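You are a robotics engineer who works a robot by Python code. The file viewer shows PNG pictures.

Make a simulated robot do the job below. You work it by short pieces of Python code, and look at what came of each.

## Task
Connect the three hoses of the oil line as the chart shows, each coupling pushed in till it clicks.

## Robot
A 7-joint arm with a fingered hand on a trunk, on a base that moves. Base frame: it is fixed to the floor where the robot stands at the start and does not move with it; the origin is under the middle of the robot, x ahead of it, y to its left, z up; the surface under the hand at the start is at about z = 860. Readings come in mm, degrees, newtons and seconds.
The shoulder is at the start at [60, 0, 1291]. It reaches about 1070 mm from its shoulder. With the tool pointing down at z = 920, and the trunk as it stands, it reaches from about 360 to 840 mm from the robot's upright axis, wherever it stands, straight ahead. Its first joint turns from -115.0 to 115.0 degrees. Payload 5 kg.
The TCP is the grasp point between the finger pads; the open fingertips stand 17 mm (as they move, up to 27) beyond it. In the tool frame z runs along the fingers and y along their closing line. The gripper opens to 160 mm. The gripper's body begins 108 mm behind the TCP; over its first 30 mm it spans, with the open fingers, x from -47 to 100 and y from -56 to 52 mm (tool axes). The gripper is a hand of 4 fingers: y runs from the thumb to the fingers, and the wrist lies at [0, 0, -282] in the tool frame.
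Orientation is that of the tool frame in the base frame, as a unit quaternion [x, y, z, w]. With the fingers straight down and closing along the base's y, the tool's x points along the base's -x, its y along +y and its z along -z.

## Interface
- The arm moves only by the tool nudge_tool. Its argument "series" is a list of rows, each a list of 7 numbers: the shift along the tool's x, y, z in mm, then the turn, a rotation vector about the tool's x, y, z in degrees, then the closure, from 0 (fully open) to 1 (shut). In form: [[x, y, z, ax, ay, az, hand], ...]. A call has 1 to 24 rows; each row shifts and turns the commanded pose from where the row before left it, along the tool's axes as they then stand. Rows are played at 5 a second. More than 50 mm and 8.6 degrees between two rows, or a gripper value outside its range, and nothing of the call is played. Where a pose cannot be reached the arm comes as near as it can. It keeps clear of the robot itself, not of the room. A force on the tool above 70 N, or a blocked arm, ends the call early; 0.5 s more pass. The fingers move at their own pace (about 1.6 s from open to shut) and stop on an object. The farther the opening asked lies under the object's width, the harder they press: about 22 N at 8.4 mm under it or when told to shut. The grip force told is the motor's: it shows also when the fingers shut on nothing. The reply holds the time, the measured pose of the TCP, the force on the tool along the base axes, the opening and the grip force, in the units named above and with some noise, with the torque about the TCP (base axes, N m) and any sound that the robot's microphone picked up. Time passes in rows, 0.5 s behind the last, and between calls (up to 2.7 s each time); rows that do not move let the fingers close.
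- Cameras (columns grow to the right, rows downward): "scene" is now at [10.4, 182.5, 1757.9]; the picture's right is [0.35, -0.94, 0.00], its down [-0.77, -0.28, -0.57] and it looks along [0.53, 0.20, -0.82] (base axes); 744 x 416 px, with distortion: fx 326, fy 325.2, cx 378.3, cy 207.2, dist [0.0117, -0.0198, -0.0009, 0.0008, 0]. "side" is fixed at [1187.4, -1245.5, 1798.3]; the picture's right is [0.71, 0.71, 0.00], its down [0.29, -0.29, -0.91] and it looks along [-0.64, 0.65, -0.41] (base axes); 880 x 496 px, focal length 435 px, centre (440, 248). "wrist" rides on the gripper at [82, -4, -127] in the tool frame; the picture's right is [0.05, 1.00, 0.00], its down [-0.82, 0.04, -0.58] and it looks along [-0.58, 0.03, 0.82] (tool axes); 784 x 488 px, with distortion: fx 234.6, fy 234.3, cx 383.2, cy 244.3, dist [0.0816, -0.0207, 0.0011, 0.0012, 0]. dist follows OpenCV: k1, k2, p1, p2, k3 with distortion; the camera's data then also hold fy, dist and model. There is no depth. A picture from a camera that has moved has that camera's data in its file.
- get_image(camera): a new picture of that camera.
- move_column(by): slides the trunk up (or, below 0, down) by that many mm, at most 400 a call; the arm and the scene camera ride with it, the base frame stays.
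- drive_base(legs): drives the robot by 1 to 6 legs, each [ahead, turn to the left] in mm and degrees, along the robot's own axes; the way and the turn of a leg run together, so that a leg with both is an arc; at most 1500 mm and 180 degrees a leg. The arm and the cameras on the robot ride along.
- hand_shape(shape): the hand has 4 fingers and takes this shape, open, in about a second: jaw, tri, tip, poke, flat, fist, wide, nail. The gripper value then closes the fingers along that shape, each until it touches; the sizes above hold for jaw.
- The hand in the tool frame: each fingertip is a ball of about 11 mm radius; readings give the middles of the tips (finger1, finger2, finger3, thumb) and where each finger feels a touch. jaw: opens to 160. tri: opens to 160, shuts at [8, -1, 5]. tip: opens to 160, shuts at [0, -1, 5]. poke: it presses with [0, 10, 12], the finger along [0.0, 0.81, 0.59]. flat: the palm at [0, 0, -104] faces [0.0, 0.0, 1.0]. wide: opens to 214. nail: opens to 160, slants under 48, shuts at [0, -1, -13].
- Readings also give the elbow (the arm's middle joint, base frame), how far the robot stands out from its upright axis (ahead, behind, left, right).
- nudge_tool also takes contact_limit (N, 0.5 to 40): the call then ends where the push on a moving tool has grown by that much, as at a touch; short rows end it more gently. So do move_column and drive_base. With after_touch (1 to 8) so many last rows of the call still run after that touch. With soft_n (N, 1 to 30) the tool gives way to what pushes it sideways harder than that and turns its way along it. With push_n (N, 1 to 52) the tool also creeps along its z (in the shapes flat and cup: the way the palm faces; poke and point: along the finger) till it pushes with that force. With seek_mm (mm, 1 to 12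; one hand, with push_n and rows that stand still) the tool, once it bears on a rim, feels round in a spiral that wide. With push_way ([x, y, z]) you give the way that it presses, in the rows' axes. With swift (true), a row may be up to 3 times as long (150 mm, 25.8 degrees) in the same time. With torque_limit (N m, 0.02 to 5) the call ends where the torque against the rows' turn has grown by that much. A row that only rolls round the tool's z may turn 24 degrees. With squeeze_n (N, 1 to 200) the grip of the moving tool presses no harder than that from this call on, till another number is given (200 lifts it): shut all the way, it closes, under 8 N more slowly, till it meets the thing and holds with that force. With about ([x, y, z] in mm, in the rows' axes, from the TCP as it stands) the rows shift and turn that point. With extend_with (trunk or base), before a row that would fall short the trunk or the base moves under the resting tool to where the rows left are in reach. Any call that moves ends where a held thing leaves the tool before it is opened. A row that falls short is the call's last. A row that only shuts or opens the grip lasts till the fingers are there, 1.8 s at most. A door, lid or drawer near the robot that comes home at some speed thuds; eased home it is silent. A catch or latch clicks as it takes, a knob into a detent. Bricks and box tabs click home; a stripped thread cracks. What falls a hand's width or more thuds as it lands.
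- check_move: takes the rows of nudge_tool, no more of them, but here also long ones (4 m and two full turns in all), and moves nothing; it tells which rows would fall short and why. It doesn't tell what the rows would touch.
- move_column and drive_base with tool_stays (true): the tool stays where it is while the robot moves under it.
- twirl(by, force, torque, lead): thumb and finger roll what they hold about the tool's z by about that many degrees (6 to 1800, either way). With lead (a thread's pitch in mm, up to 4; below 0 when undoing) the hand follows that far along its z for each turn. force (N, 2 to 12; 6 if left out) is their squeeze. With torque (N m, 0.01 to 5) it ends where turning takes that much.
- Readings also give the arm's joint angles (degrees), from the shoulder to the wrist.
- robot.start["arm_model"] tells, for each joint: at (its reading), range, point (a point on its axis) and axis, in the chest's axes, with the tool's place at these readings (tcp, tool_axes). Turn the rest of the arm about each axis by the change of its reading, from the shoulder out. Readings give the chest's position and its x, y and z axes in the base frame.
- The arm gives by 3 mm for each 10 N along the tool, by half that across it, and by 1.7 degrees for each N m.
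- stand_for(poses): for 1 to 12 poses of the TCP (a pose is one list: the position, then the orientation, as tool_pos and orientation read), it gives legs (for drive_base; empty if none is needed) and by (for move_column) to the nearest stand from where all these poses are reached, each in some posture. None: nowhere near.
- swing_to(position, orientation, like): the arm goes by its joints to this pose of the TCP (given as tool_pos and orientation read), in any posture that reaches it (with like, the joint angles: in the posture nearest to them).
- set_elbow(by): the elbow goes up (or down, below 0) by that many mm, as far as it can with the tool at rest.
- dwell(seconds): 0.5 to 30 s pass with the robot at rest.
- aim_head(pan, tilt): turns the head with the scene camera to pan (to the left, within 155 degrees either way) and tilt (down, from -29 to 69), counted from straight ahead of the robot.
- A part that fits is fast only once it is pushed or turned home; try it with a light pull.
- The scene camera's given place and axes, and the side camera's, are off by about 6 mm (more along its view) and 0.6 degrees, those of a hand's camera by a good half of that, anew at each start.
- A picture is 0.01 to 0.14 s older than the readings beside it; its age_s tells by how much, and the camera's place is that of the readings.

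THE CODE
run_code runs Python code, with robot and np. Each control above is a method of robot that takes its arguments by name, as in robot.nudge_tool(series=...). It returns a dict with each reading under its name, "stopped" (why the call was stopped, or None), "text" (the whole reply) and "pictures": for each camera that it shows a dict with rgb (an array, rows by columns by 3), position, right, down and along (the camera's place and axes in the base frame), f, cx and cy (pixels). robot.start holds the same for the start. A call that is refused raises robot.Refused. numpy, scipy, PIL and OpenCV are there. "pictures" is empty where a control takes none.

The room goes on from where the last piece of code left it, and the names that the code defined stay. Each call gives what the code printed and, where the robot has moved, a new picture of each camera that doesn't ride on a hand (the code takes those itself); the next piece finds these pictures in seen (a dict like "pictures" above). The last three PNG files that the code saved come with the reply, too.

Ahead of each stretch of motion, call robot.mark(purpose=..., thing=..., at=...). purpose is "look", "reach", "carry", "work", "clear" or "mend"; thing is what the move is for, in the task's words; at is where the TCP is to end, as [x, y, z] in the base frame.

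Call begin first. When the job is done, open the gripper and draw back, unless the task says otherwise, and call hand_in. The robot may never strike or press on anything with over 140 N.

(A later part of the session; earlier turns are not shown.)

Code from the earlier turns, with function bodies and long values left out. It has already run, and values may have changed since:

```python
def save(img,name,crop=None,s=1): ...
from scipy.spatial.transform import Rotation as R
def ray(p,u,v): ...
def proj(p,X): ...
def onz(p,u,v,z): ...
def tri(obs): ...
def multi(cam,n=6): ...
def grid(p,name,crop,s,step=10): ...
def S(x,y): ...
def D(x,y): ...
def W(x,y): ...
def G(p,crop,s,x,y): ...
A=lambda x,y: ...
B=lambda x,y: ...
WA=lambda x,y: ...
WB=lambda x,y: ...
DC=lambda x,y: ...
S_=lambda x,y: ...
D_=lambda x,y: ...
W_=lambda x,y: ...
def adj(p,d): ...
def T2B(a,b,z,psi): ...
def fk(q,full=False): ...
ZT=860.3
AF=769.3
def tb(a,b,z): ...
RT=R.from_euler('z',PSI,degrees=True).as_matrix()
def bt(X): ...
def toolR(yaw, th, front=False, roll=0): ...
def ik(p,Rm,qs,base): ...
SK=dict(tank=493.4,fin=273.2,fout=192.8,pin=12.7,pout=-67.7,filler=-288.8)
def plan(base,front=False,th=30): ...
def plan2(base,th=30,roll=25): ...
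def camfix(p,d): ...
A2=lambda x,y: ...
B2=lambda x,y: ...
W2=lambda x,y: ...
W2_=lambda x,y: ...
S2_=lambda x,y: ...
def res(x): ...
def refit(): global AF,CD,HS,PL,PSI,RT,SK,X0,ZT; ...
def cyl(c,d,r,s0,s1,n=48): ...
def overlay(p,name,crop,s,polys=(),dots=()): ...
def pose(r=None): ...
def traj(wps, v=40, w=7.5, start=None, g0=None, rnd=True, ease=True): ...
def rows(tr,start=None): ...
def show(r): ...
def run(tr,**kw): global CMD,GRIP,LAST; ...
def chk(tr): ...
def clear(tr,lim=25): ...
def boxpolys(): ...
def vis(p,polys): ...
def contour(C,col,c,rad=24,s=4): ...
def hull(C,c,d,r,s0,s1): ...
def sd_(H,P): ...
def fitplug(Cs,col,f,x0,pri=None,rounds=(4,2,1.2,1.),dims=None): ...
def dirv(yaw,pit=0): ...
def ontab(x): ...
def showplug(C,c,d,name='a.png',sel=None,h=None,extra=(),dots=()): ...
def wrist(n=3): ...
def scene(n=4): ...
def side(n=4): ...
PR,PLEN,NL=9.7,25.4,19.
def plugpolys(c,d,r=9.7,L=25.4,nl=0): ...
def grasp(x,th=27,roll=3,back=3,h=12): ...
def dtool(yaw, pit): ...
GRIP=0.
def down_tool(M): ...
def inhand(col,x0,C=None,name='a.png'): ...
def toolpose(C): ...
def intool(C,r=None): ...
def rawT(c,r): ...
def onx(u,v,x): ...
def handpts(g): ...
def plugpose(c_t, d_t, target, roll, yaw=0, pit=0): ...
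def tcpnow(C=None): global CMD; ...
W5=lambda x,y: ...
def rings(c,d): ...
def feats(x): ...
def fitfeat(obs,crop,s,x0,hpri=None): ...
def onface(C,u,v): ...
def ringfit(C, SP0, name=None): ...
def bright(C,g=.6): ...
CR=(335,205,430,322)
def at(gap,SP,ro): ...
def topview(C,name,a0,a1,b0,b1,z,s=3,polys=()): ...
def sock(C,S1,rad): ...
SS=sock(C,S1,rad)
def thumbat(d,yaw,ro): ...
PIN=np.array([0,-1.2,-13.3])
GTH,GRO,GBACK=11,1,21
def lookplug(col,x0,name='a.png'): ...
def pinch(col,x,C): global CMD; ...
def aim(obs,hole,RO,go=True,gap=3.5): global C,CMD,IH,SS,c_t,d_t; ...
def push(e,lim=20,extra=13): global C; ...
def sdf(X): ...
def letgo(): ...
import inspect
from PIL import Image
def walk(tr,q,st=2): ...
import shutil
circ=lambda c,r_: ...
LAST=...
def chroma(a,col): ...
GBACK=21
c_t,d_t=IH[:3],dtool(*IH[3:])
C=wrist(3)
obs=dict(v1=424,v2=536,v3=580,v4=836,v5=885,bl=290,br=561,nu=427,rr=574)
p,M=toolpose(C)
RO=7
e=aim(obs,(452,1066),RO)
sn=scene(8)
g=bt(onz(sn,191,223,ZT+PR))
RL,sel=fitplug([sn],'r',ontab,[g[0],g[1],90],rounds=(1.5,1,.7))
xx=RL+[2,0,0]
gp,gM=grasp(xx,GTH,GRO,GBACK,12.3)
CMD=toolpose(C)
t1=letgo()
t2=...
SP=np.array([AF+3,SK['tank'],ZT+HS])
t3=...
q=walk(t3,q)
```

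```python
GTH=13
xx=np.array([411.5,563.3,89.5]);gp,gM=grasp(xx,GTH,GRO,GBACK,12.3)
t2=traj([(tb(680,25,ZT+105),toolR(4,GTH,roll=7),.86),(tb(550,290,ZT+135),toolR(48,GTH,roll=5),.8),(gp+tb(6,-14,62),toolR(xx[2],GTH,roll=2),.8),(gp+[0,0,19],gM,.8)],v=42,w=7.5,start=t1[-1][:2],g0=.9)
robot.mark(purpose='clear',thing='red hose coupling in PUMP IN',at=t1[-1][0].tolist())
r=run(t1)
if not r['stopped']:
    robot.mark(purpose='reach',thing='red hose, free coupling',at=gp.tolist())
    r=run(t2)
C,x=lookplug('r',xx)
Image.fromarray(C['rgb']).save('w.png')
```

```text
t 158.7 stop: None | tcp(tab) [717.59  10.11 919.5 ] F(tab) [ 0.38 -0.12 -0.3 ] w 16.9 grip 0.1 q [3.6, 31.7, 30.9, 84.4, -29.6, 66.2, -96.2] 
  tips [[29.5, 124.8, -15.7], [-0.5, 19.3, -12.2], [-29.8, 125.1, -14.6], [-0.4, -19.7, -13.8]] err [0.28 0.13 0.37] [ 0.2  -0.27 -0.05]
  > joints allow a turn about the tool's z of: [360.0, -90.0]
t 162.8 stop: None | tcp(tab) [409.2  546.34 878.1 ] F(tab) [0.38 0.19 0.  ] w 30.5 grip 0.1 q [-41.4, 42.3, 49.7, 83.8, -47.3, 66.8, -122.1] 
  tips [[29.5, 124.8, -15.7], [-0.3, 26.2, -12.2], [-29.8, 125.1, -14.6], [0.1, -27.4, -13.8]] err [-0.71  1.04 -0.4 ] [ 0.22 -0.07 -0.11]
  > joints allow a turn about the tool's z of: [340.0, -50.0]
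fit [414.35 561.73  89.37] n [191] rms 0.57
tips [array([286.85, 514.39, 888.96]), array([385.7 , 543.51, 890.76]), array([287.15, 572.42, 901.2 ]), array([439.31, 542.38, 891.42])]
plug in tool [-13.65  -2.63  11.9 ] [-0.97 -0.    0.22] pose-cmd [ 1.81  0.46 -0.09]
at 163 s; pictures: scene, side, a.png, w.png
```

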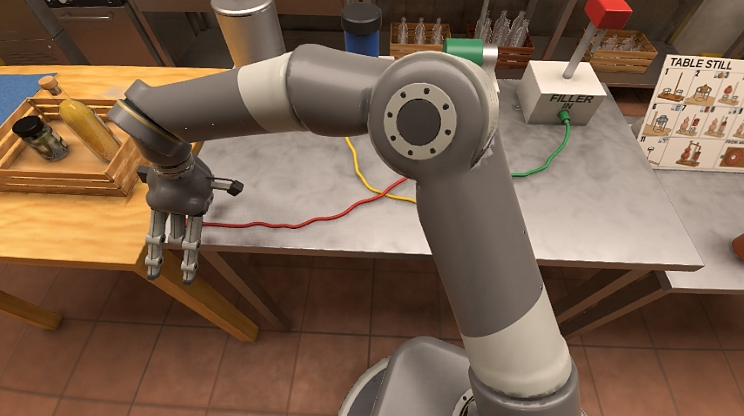

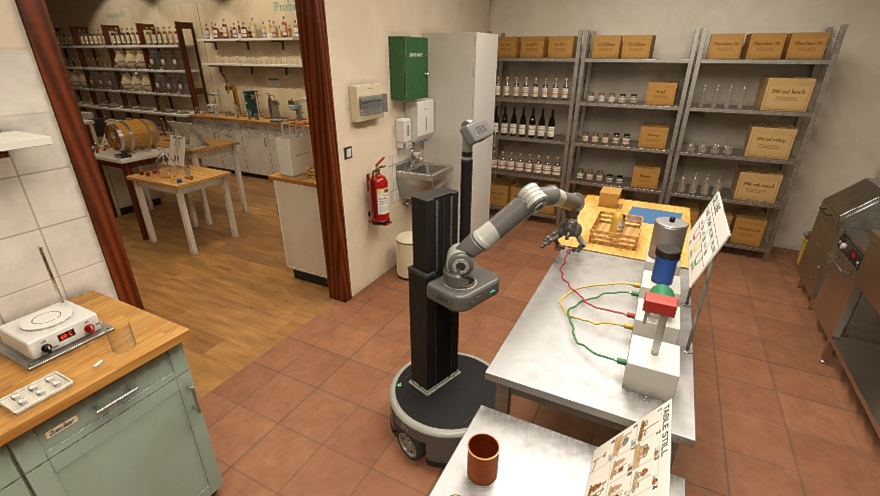

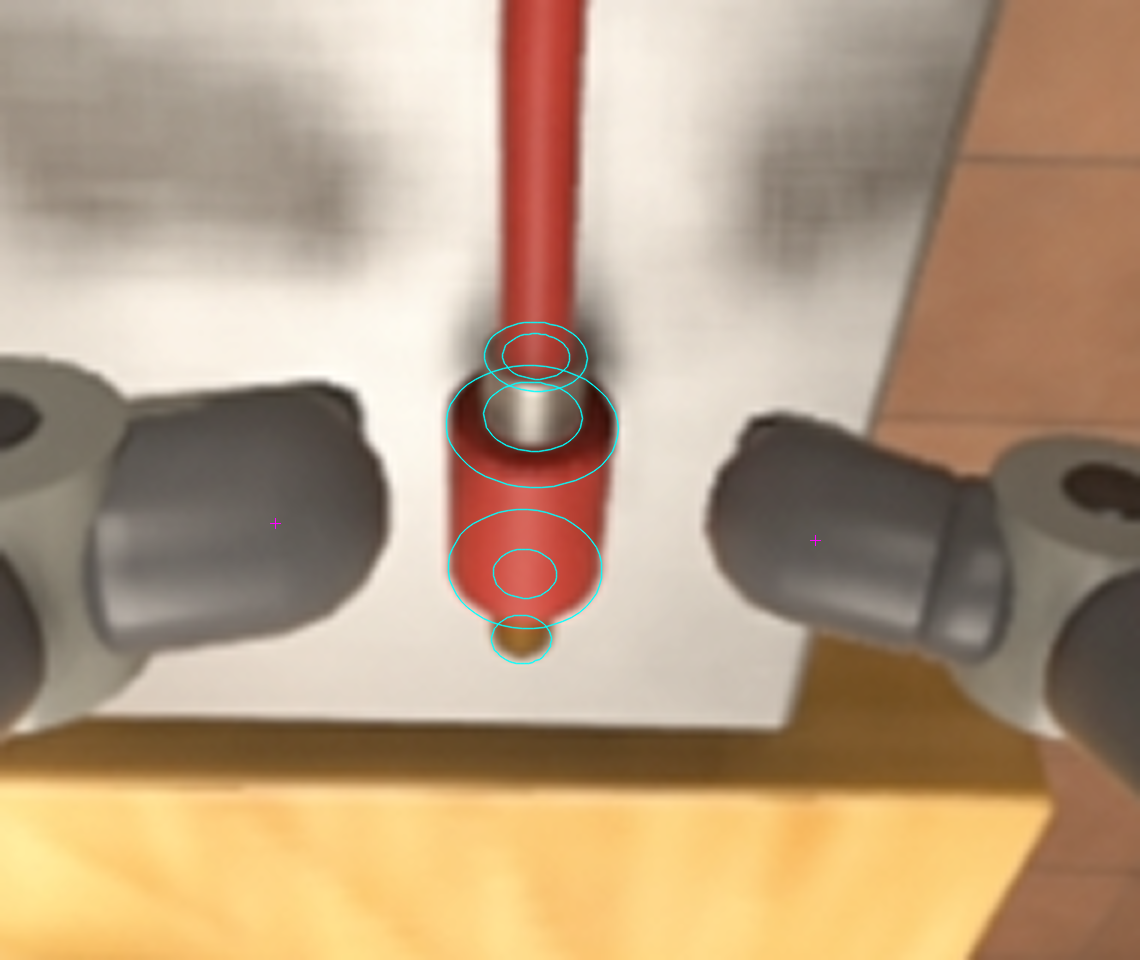

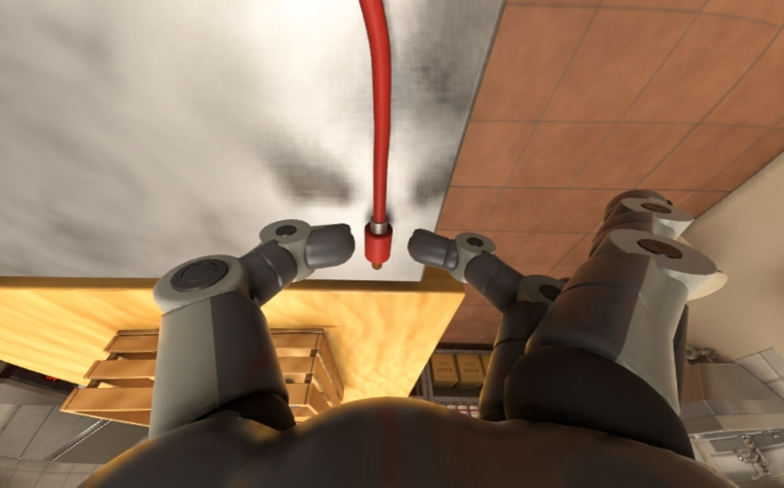

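```python
f4=lambda y:(tb(y[0],y[1],y[3]),dirv(y[2]))
C=wrist(6)
y,sel=fitplug([C],'r',f4,[x[0],x[1],x[2],ZT+PR],rounds=(2,1.2,1,.7))
print(ZT+PR)
overlay(bright(C,.8),'a.png',(345,200,415,285),12,rings(*f4(y)))
overlay(bright(C,.8),'b.png',(345,200,415,285),12,rings(*ontab(x)))
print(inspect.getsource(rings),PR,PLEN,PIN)
```

```text
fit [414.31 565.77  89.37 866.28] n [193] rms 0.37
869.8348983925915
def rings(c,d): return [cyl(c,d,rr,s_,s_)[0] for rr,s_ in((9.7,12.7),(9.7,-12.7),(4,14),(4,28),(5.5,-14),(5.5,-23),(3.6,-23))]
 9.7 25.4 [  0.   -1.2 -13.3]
at 163 s; pictures: a.png, b.png
```

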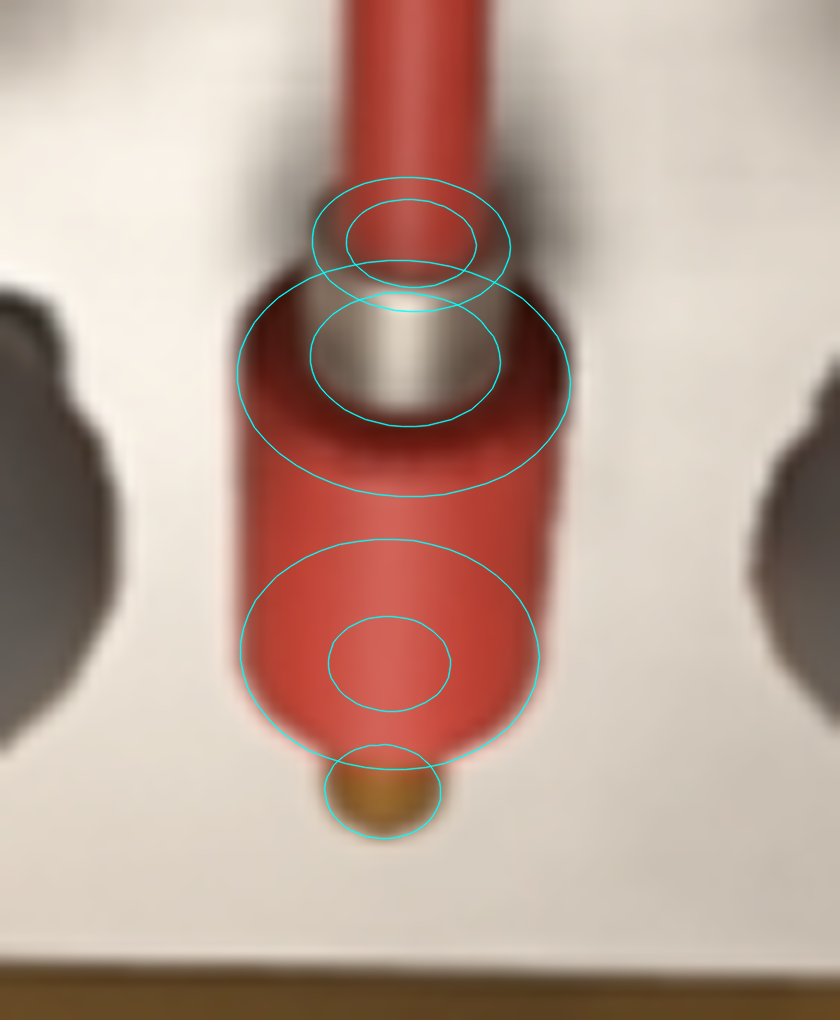

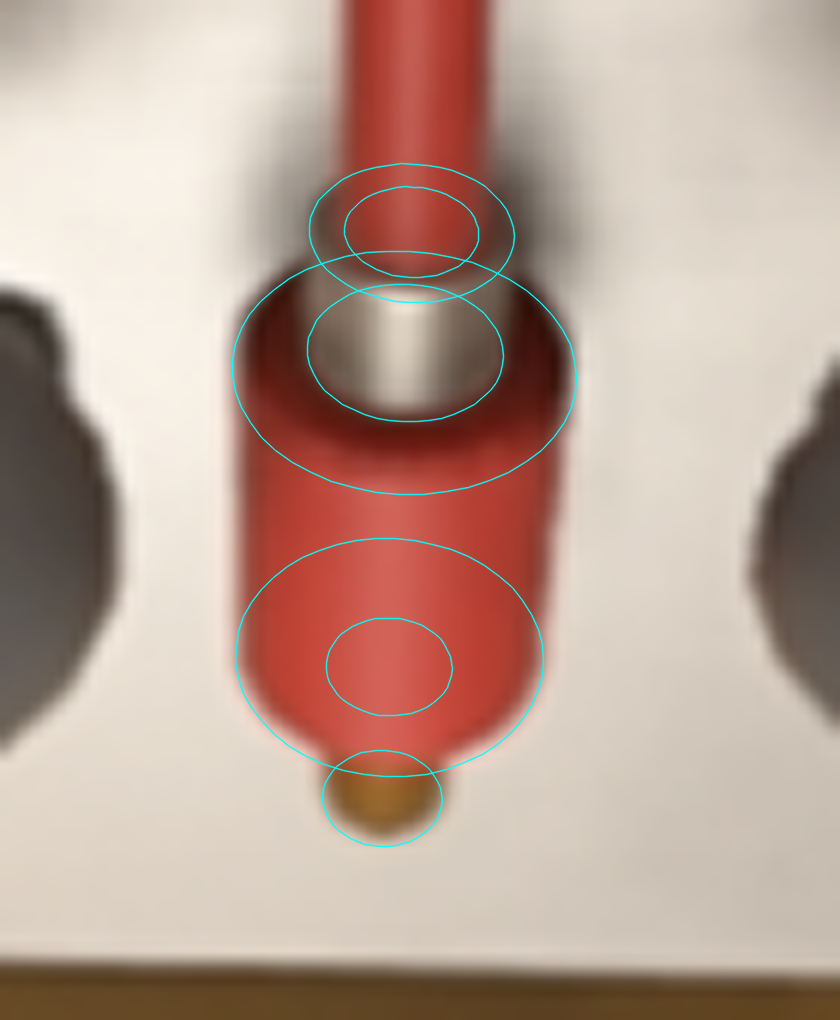

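```python
def pinch2(col,x,C):
    global CMD
    CMD=toolpose(C);gp,gM=grasp(x,GTH,GRO,GBACK,12.3)
    tr=traj([(gp+[0,0,3],gM)],v=5,ease=False)+[(gp+[0,0,3-1.5*k],gM,GRIP) for k in(1,2,3,4,5,6)]
    r=run(tr,contact_limit=2.5)
    C,x=lookplug(col,x,'b.png');p,M=toolpose(C);X=ontab(x)[0];pin=p+M@PIN
    o=C['position'];X2=o+(X-o)*(pin[2]-3.0-o[2])/(X[2]-o[2])   # plug axis lies 3 mm under the pinch at touch
    d=ontab(x)[1];ah=(X2-pin)@d;lat=(M.T@(X2-p))[1]
    print('pinch over axis',(pin-X)[2],'ahead',(X-pin)@d,'corrected',ah,'lat',lat)
    if not r['stopped'] or abs(ah-20.8)>1.6 or abs(lat+1.2)>3: print('not in line');return C,x,False
    p,M=CMD
    r=run([(p,M,1.0)]*3,squeeze_n=6,push_n=4,push_way=down_tool(M))
    C=wrist(2);grid(bright(C,.7),'a.png',CR,10,10);return C,x,True
for c_ in ((-19.34,-1.62,-5.25),(-19.08,-2.67,-5.57)):
    M_=toolR(0,11,roll=1);print('earlier grips: plug from pinch',bt(M_@(np.array(c_)-PIN)))
x=x+[0,0.8,0]
robot.mark(purpose='reach',thing='red hose, free coupling',at=grasp(x,GTH,GRO,GBACK,12.3)[0].tolist())
C,x,ok=pinch2('r',x,C);print(ok)
```

```text
earlier grips: plug from pinch [20.52 -0.35 -4.22]
earlier grips: plug from pinch [20.2  -1.4  -3.97]
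t 164.8 stop: stopped in row 8: the force on the tool changed by as much as was asked; the commanded pose now lies on the row's line, as far along as the tool got | tcp(tab) [412.69 545.74 859.9 ] F(tab) [-1.33 -0.2   0.7 ] w 31.4 grip 0.0 q [-41.4, 43.4, 49.1, 84.8, -47.5, 64.4, -121.0] 
  tips [[29.5, 124.8, -15.7], [-0.3, 26.2, -12.2], [-29.8, 125.1, -14.6], [0.1, -27.4, -13.8]] err [-0.04  1.2   6.4 ] [ 0.16 -0.16  0.01]
  > touch: [-, -, -, [7.5, -19.0, -2.3]]
  > joints allow a turn about the tool's z of: [340.0, -60.0]
  > stopped in row 8: the force on the tool changed by as much as was asked; the commanded pose now lies on the row's line, as far along as the tool got
fit [414.16 562.35  89.61] n [201] rms 0.39
tips [array([289.47, 513.37, 871.33]), array([388.31, 542.51, 873.31]), array([289.74, 571.37, 883.73]), array([441.91, 541.39, 874.03])]
plug in tool [-19.09   0.44  -4.61] [-0.97 -0.    0.23] pose-cmd [ 1.67 -0.93  1.1 ]
pinch over axis 4.097978940216876 ahead 20.564309385313 corrected 19.101709150709976 lat 0.394762624544267
not in line
False
at 165 s; pictures: scene, side, b.png
```

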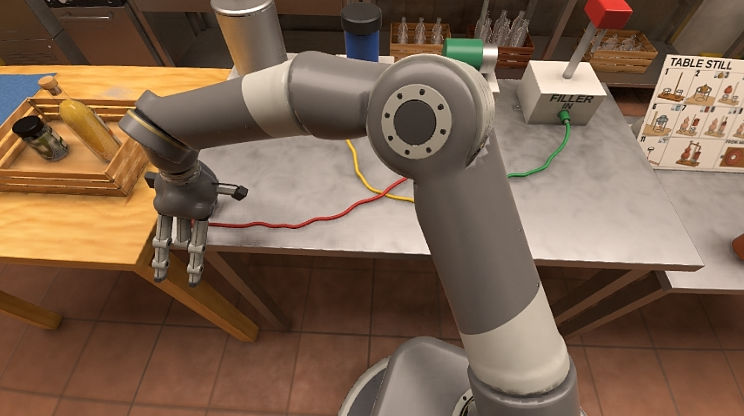

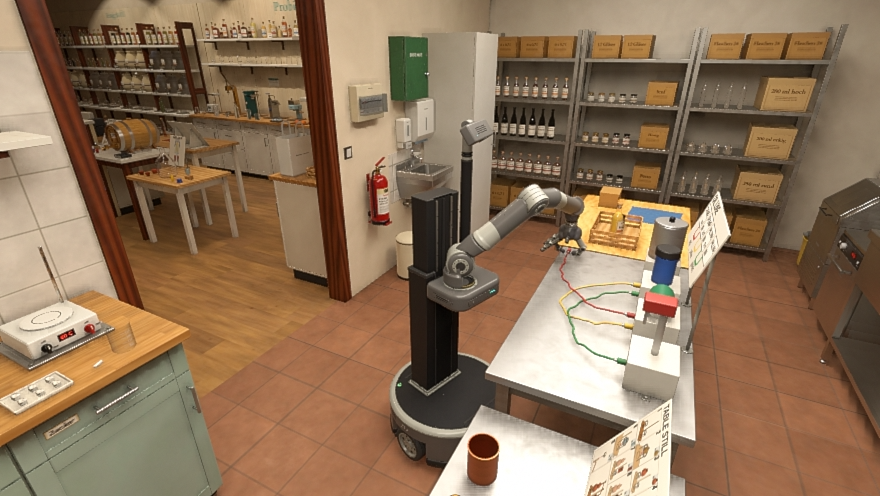

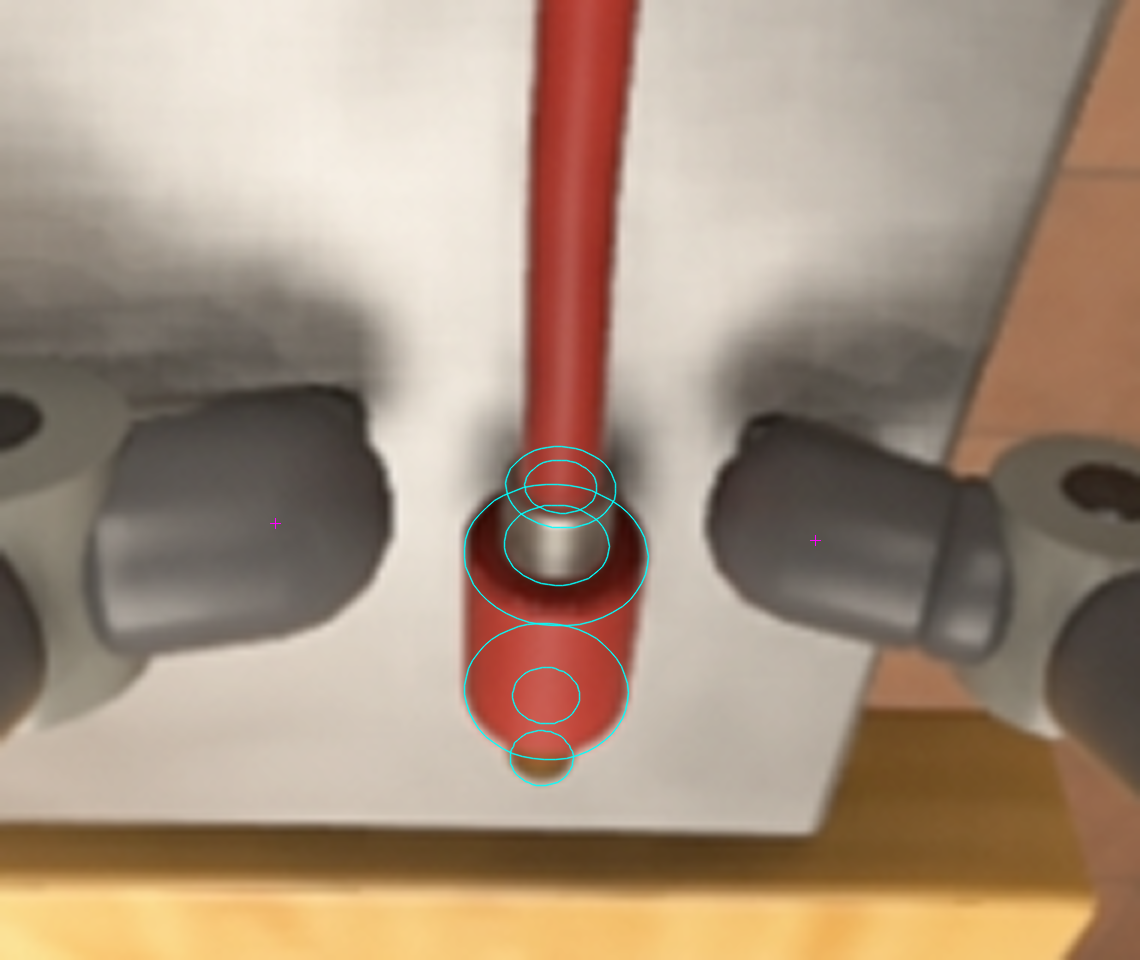

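```python
p,M=CMD
r=run([(p,M,1.0)]*3,squeeze_n=6,push_n=4,push_way=down_tool(M))
C=wrist(2);grid(bright(C,.7),'a.png',CR,10,10)
print(bt(toolpose(C)[0]))
```

```text
t 167.8 stop: None | tcp(tab) [413.96 544.8  860.2 ] F(tab) [ 1.08 -0.88  4.1 ] w 3.6 grip 6.1 q [-41.3, 43.4, 49.1, 84.9, -47.6, 64.3, -121.0] 
  tips [[30.2, 97.8, 4.1], [-0.3, 9.5, -12.6], [-30.0, 98.6, 2.8], [-0.6, -17.1, -13.6]] err [ 1.27 -0.94  0.3 ] [0. 0. 0.]
  > mean force: [1.28, 0.35, 3.92]
  > touch: [-, [-7.7, 7.8, -9.8], -, [4.8, -7.3, -2.8]]
  > joints allow a turn about the tool's z of: [340.0, -60.0]
[413.98 545.26 861.04]
at 168 s; pictures: scene, side, a.png
```

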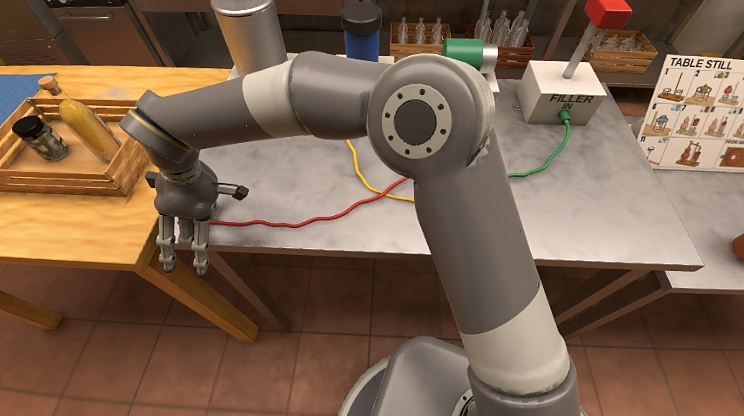

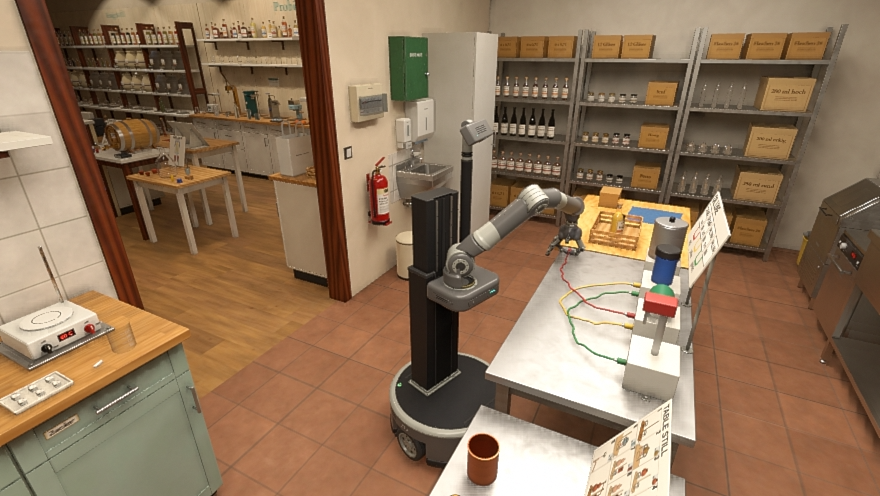

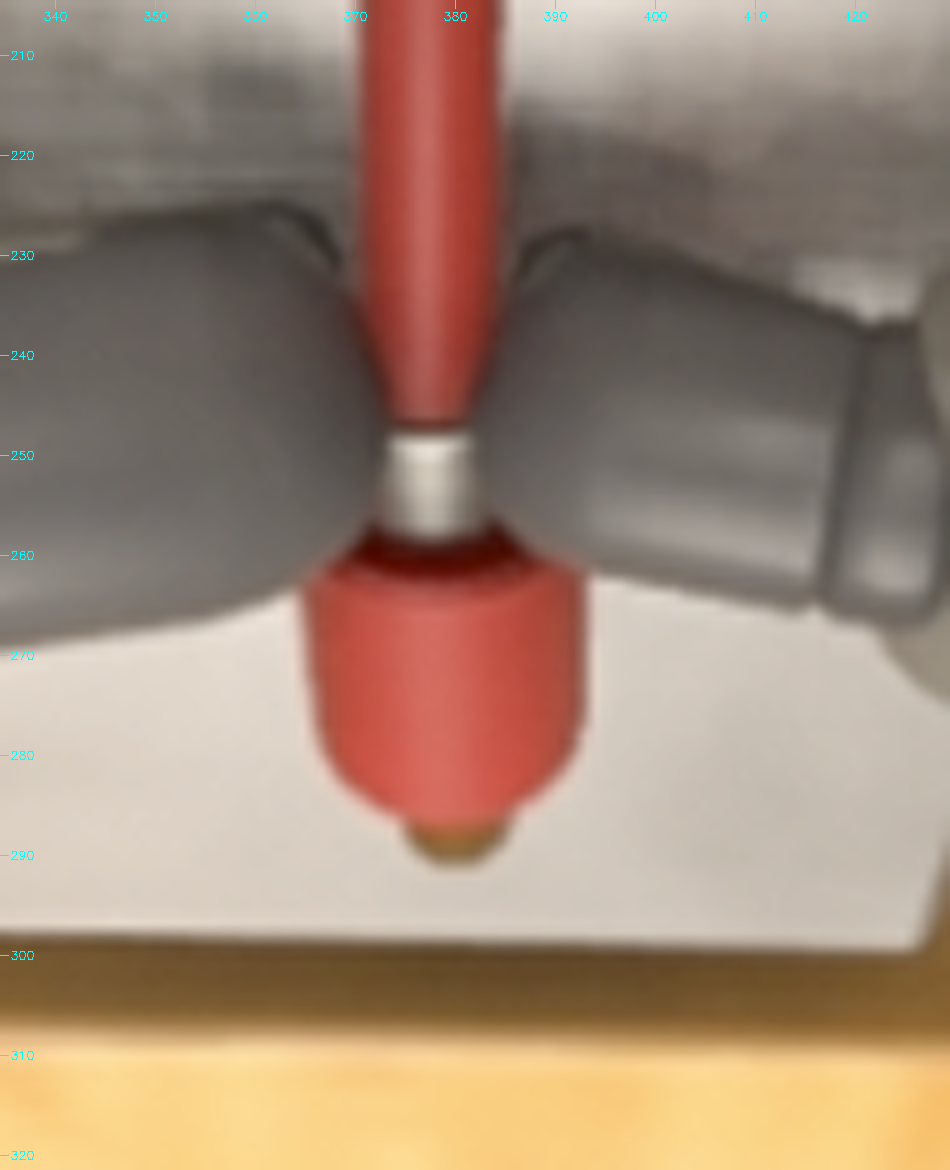

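```python
IH=np.array([-22.7,-1.5,-2.2,3,12.8]);c_t,d_t=IH[:3],dtool(*IH[3:])
p0,M0=CMD[0]-[0,0,1.0],CMD[1]
yaw=x[2];RO=51;SP=np.array([AF+2,SK['tank'],ZT+HS+1.5])
t1=traj([(p0+tb(0,-4,28),R.from_rotvec(dirv(yaw)*np.radians(5)).as_matrix()@M0)],v=9,start=(p0,M0))
t2=traj([plugpose(c_t,d_t,tb(455,545,ZT+95),14,76),plugpose(c_t,d_t,tb(580,520,ZT+115),32,40),plugpose(c_t,d_t,tb(668,496,ZT+72),48,8),plugpose(c_t,d_t,tb(696,SP[1],SP[2]+2),RO,0),at(16,SP,RO)],v=24,w=6.5,start=t1[-1][:2])
print(len(t1),len(t2));clear(t2,60)
txt=robot.check_move(series=rows((t1+t2)[:24]))['text'];print(txt)
q=walk(t1+t2+[at(-30,SP,RO)],np.array(LAST['joint angles']),3)
if 'every row is in reach' in txt:
    CMD=(p0,M0)
    robot.mark(purpose='carry',thing='red hose coupling to TANK OUT',at=t2[-1][0].tolist())
    r=run(t1)
    held=r['grip_force']>1.5 and r['width']>1.2
    print(held)
    if held: r=run(t2,squeeze_n=14)
    C=wrist(3);grid(bright(C,.65),'a.png',CR,10,10)
    Image.fromarray(np.clip(C['rgb'],0,255).astype(np.uint8)).save('w.png')
```

```text
5 19
{'table': (5.3, 18, [0.0, -44.0, -25.0]), 'tankbox': (23.4, 18, [-30.0, 94.0, 6.0]), 'tank': (33.9, 18, [-30.0, 74.0, -40.0])}
every row is in reach
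fingertips at the last pose, as now bent (base frame): [[469.0, 748.0, 965.0], [511.0, 685.0, 911.0], [528.0, 754.0, 973.0], [515.0, 667.0, 891.0]]
[ -49.   39.   36.   84.  -34.   62. -128.] 0.0 wrist [ 420.  480. 1137.]
[ -54.   37.   26.   81.  -23.   67. -138.] 0.0 wrist [ 438.  477. 1157.]
[ -57.   35.   17.   77.  -15.   74. -140.] 0.0 wrist [ 467.  464. 1188.]
[ -56.   35.   10.   72.   -6.   80. -135.] 0.0 wrist [ 522.  429. 1215.]
[ -53.   37.    6.   69.    4.   79. -127.] 0.0 wrist [ 576.  387. 1210.]
[ -50.   38.    3.   70.   17.   72. -118.] 0.0 wrist [ 608.  344. 1189.]
[ -48.   37.    2.   78.   35.   57. -113.] 0.0 wrist [ 613.  305. 1142.]
[ -45.   39.    3.   83.   54.   42. -113.] 0.0 wrist [ 613.  287. 1086.]
[ -45.   50.   -1.   67.   49.   48. -107.] 0.0 wrist [ 684.  286. 1073.]
t 169.2 stop: None | tcp(tab) [414.26 538.6  887.  ] F(tab) [ 0.16  0.16 -0.4 ] w 3.3 grip 3.1 q [-39.2, 44.1, 51.3, 80.7, -44.6, 71.5, -127.2] 
  tips [[29.5, 108.5, -4.1], [-0.1, 10.6, -12.4], [-29.7, 109.5, -2.6], [-0.6, -17.1, -13.6]] err [ 0.3 -2.2 -0.2] [-0.14  0.19 -0.04]
  > touch: [-, [-8.1, 7.5, -8.8], -, [-8.3, -9.2, -5.1]]
  > joints allow a turn about the tool's z of: [350.0, -50.0]
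True
t 173.6 stop: None | tcp(tab) [698.36 495.57 895.8 ] F(tab) [-0.58  0.82  0.5 ] w 0.2 grip 6.3 q [-17.2, 53.0, 48.5, 78.9, -1.4, 27.0, -71.4] 
  tips [[30.3, 94.2, 5.0], [0.5, 8.6, -11.0], [-30.4, 93.8, 5.1], [-0.4, -16.4, -14.5]] err [-1.88 -1.89 -1.7 ] [0.11 0.19 0.12]
  > touch: [-, [-7.8, 6.6, -9.6], -, [-8.0, -7.9, -5.5]]
  > joints allow a turn about the tool's z of: [290.0, -140.0]
at 174 s; pictures: scene, side, a.png, w.png
```

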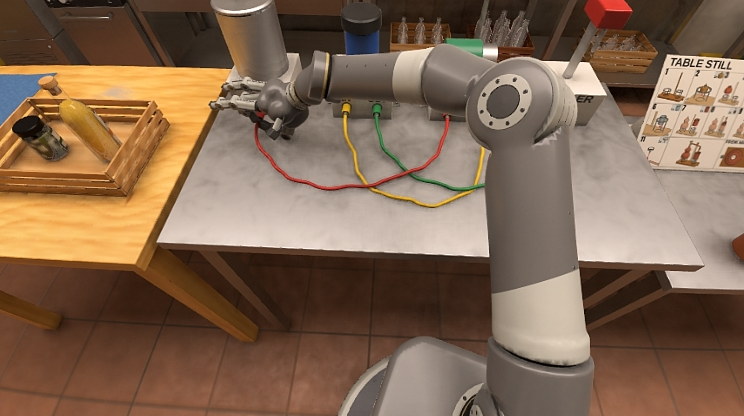

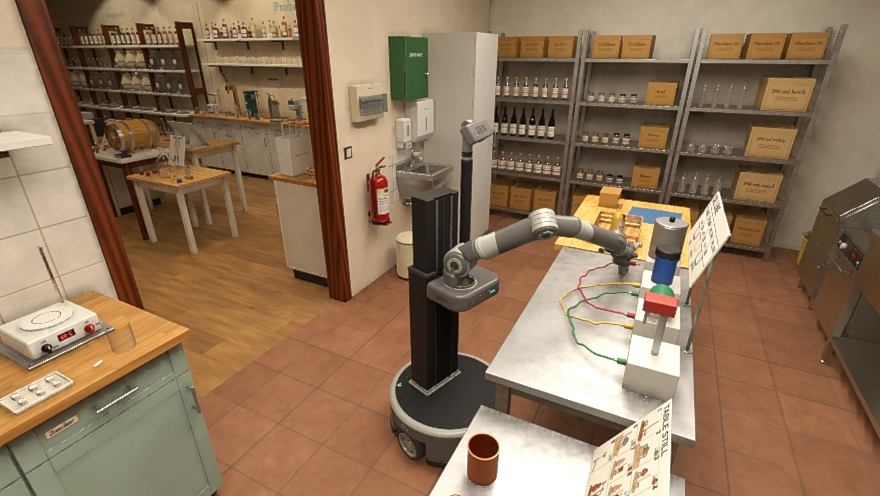

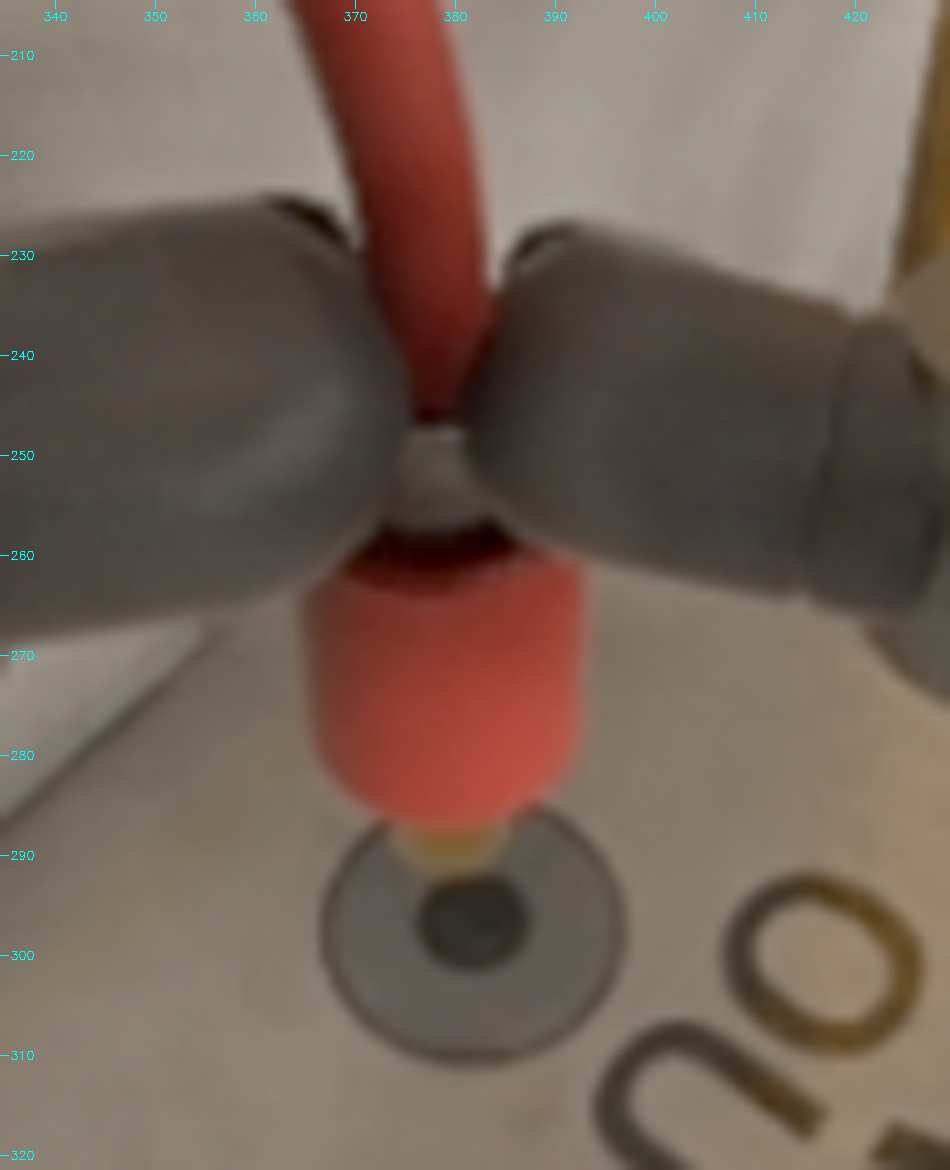

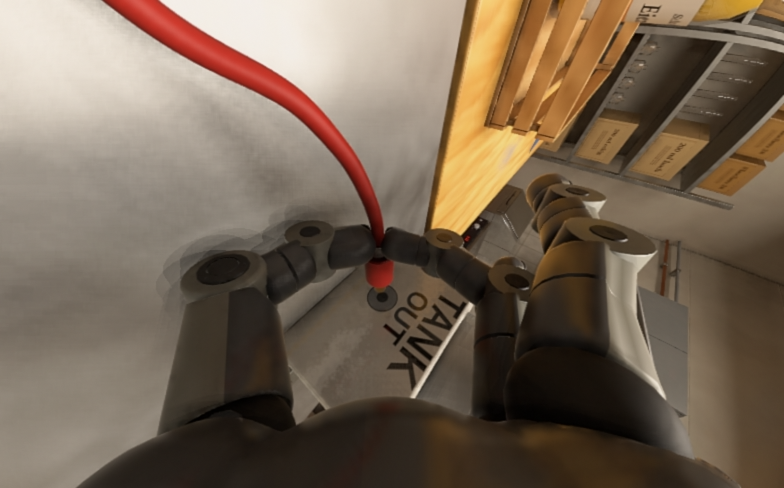

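```python
obs=dict(v1=424,v2=530,v3=586,v4=826,v5=875,bl=312,br=582,nu=451,rr=592)
aim(obs,(473,922),RO,go=False)
p,M=toolpose(C)
overlay(bright(C,.6),'a.png',CR,10,rings(p+M@c_t,M@d_t)+[cyl(tb(*SS),RT[:,0],rr,0,0)[0] for rr in(13,4.7)])
print(bt(p),bt(pose(LAST)[0]))
for ro in (47,49,51,53): print(ro,end=' ');clear([at(-17,np.array([AF,490,ZT+HS]),ro)+(1,)],15)
print(robot.check_move(series=rows(traj([at(3.5,SS,RO),at(-32,SS,RO)],v=10)))['text'])
```

```text
in hand [-21.64  -1.05  -3.1    3.02  12.18] ahead of pinch 23.4, below 4.9 nipple [-48.     0.37   2.59] res [-1.   1.6 -0.6  0.6 -0.6  0.2 -0.  -0.1 -0.1  0.1]
ring [490.28 898.81  12.96] inliers 51
socket [766.24 490.05 899.  ] nipple [746.11 487.09 899.33] [ 1.   -0.    0.01]
{'table': (3.7, 0, [0.0, -44.0, -25.0]), 'tankbox': (1.4, 0, [-30.0, 94.0, 6.0]), 'tank': (2.3, 0, [-30.0, 74.0, -40.0])}
[698.74 494.54 895.91] [698.36 495.57 895.8 ]
47 {'table': (5.9, 0, [0.0, -44.0, -25.0]), 'tankbox': (-3.9, 0, [-30.0, 94.0, 6.0]), 'tank': (2.6, 0, [-30.0, 69.0, -49.0])}
49 {'table': (4.5, 0, [0.0, -44.0, -25.0]), 'tankbox': (-1.5, 0, [-30.0, 94.0, 6.0]), 'tank': (2.2, 0, [-30.0, 69.0, -49.0])}
51 {'table': (3.1, 0, [0.0, -44.0, -25.0]), 'tankbox': (0.8, 0, [-30.0, 94.0, 6.0]), 'tank': (1.8, 0, [-30.0, 74.0, -40.0])}
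53 {'table': (1.8, 0, [0.0, -44.0, -25.0]), 'tankbox': (3.1, 0, [-30.0, 94.0, 6.0]), 'tank': (1.2, 0, [-30.0, 74.0, -40.0])}
every row is in reach
fingertips at the last pose, as now bent (base frame): [[514.0, 764.0, 963.0], [556.0, 702.0, 910.0], [573.0, 770.0, 969.0], [560.0, 684.0, 893.0]]
at 174 s; pictures: scene, side, a.png
```

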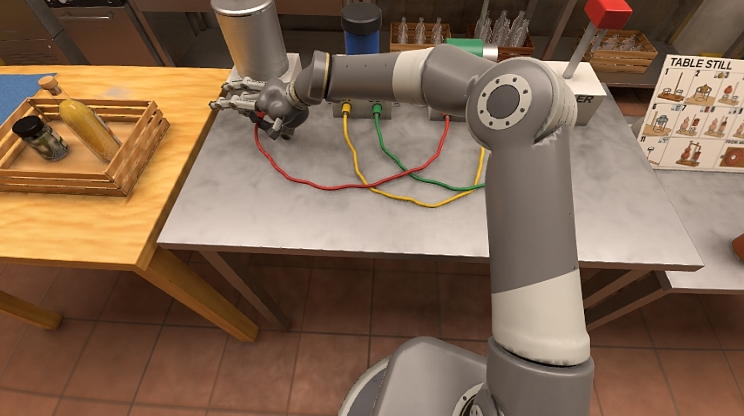

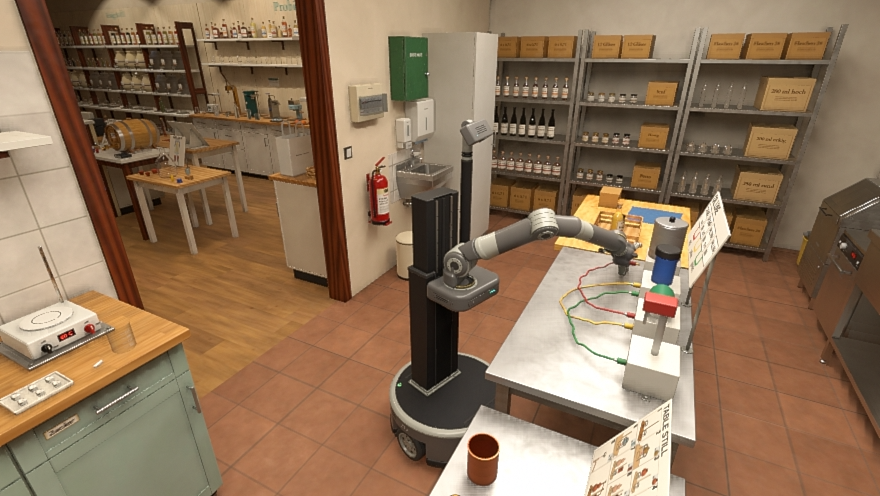

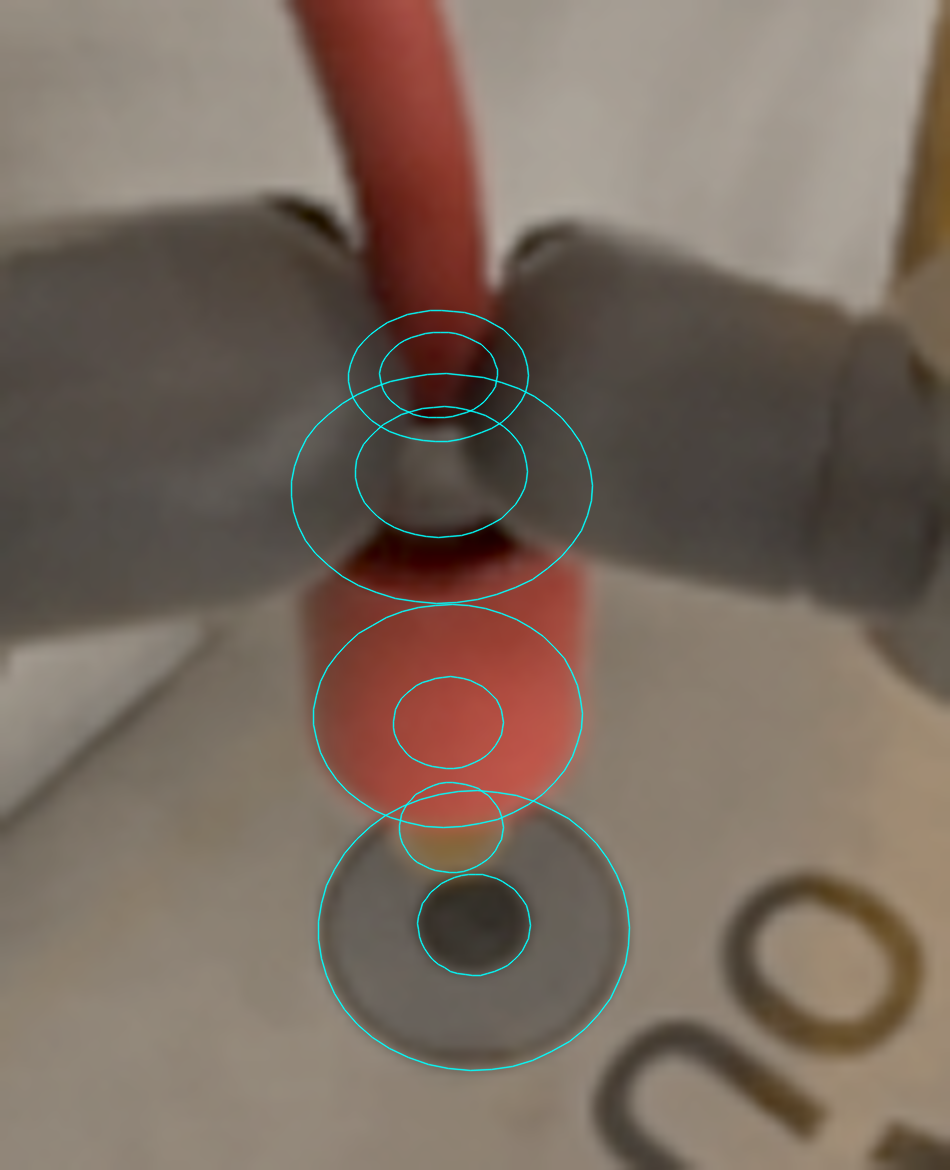

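```python
RO=52
robot.mark(purpose='carry',thing='red hose coupling to TANK OUT',at=at(3.5,SS,RO)[0].tolist())
e=aim(obs,(473,922),RO)
shutil.copy('a.png','b.png')
if np.hypot(e[1],e[2])<1.7:
    robot.mark(purpose='work',thing='red hose coupling into TANK OUT',at=at(-17,SS,RO)[0].tolist())
    r=push(e)
```

```text
in hand [-21.64  -1.05  -3.1    3.02  12.18] ahead of pinch 23.4, below 4.9 nipple [-48.     0.37   2.59] res [-1.   1.6 -0.6  0.6 -0.6  0.2 -0.  -0.1 -0.1  0.1]
ring [490.28 898.81  12.96] inliers 51
socket [766.24 490.05 899.  ] nipple [746.11 487.09 899.33] [ 1.   -0.    0.01]
{'table': (3.0, 0, [0.0, -44.0, -25.0]), 'tankbox': (2.5, 0, [-30.0, 94.0, 6.0]), 'tank': (2.0, 0, [-30.0, 74.0, -40.0])}
t 174.8 stop: None | tcp(tab) [711.67 499.03 896.5 ] F(tab) [-0.75 -0.7   0.  ] w 0.2 grip 5.8 q [-18.2, 54.8, 48.1, 75.5, -2.1, 28.8, -72.1] 
  tips [[29.5, 93.2, 3.8], [0.5, 8.6, -11.0], [-29.8, 95.2, 5.1], [-0.4, -16.4, -14.5]] err [0.35 1.68 0.5 ] [-0.36 -0.29 -0.23]
  > touch: [-, [-8.6, 6.6, -9.3], -, [-7.7, -7.8, -4.9]]
  > joints allow a turn about the tool's z of: [290.0, -130.0]
ring [490.4  898.79  12.94] inliers 44
socket-nipple [ 7.09 -0.52 -0.57] [ 1.   -0.01  0.  ]
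t 178.2 stop: stopped in row 14: the force on the tool changed by as much as was asked; the commanded pose now lies on the row's line, as far along as the tool got | tcp(tab) [734.35 499.24 895.1 ] F(tab) [-4.16  2.09  2.1 ] w 0.3 grip 13.9 q [-19.6, 57.4, 47.4, 69.7, -3.6, 32.8, -73.5] 
  tips [[29.5, 93.2, 3.8], [0.5, 8.6, -11.0], [-29.5, 95.7, 3.6], [-0.4, -16.4, -14.5]] err [-10.06   2.31  -0.45] [-0.38  0.28 -0.34]
  > touch: [-, [-7.7, 7.0, -9.9], [-29.6, 87.8, 10.0], [-8.1, -8.1, -4.2]]
  > joints allow a turn about the tool's z of: [290.0, -130.0]
  > heard: snap
  > stopped in row 14: the force on the tool changed by as much as was asked; the commanded pose now lies on the row's line, as far along as the tool got
nipple [780.74 490.44 898.01] [0.04, -0.02, 0.04]
at 178 s; pictures: scene, side, b.png, a.png
```

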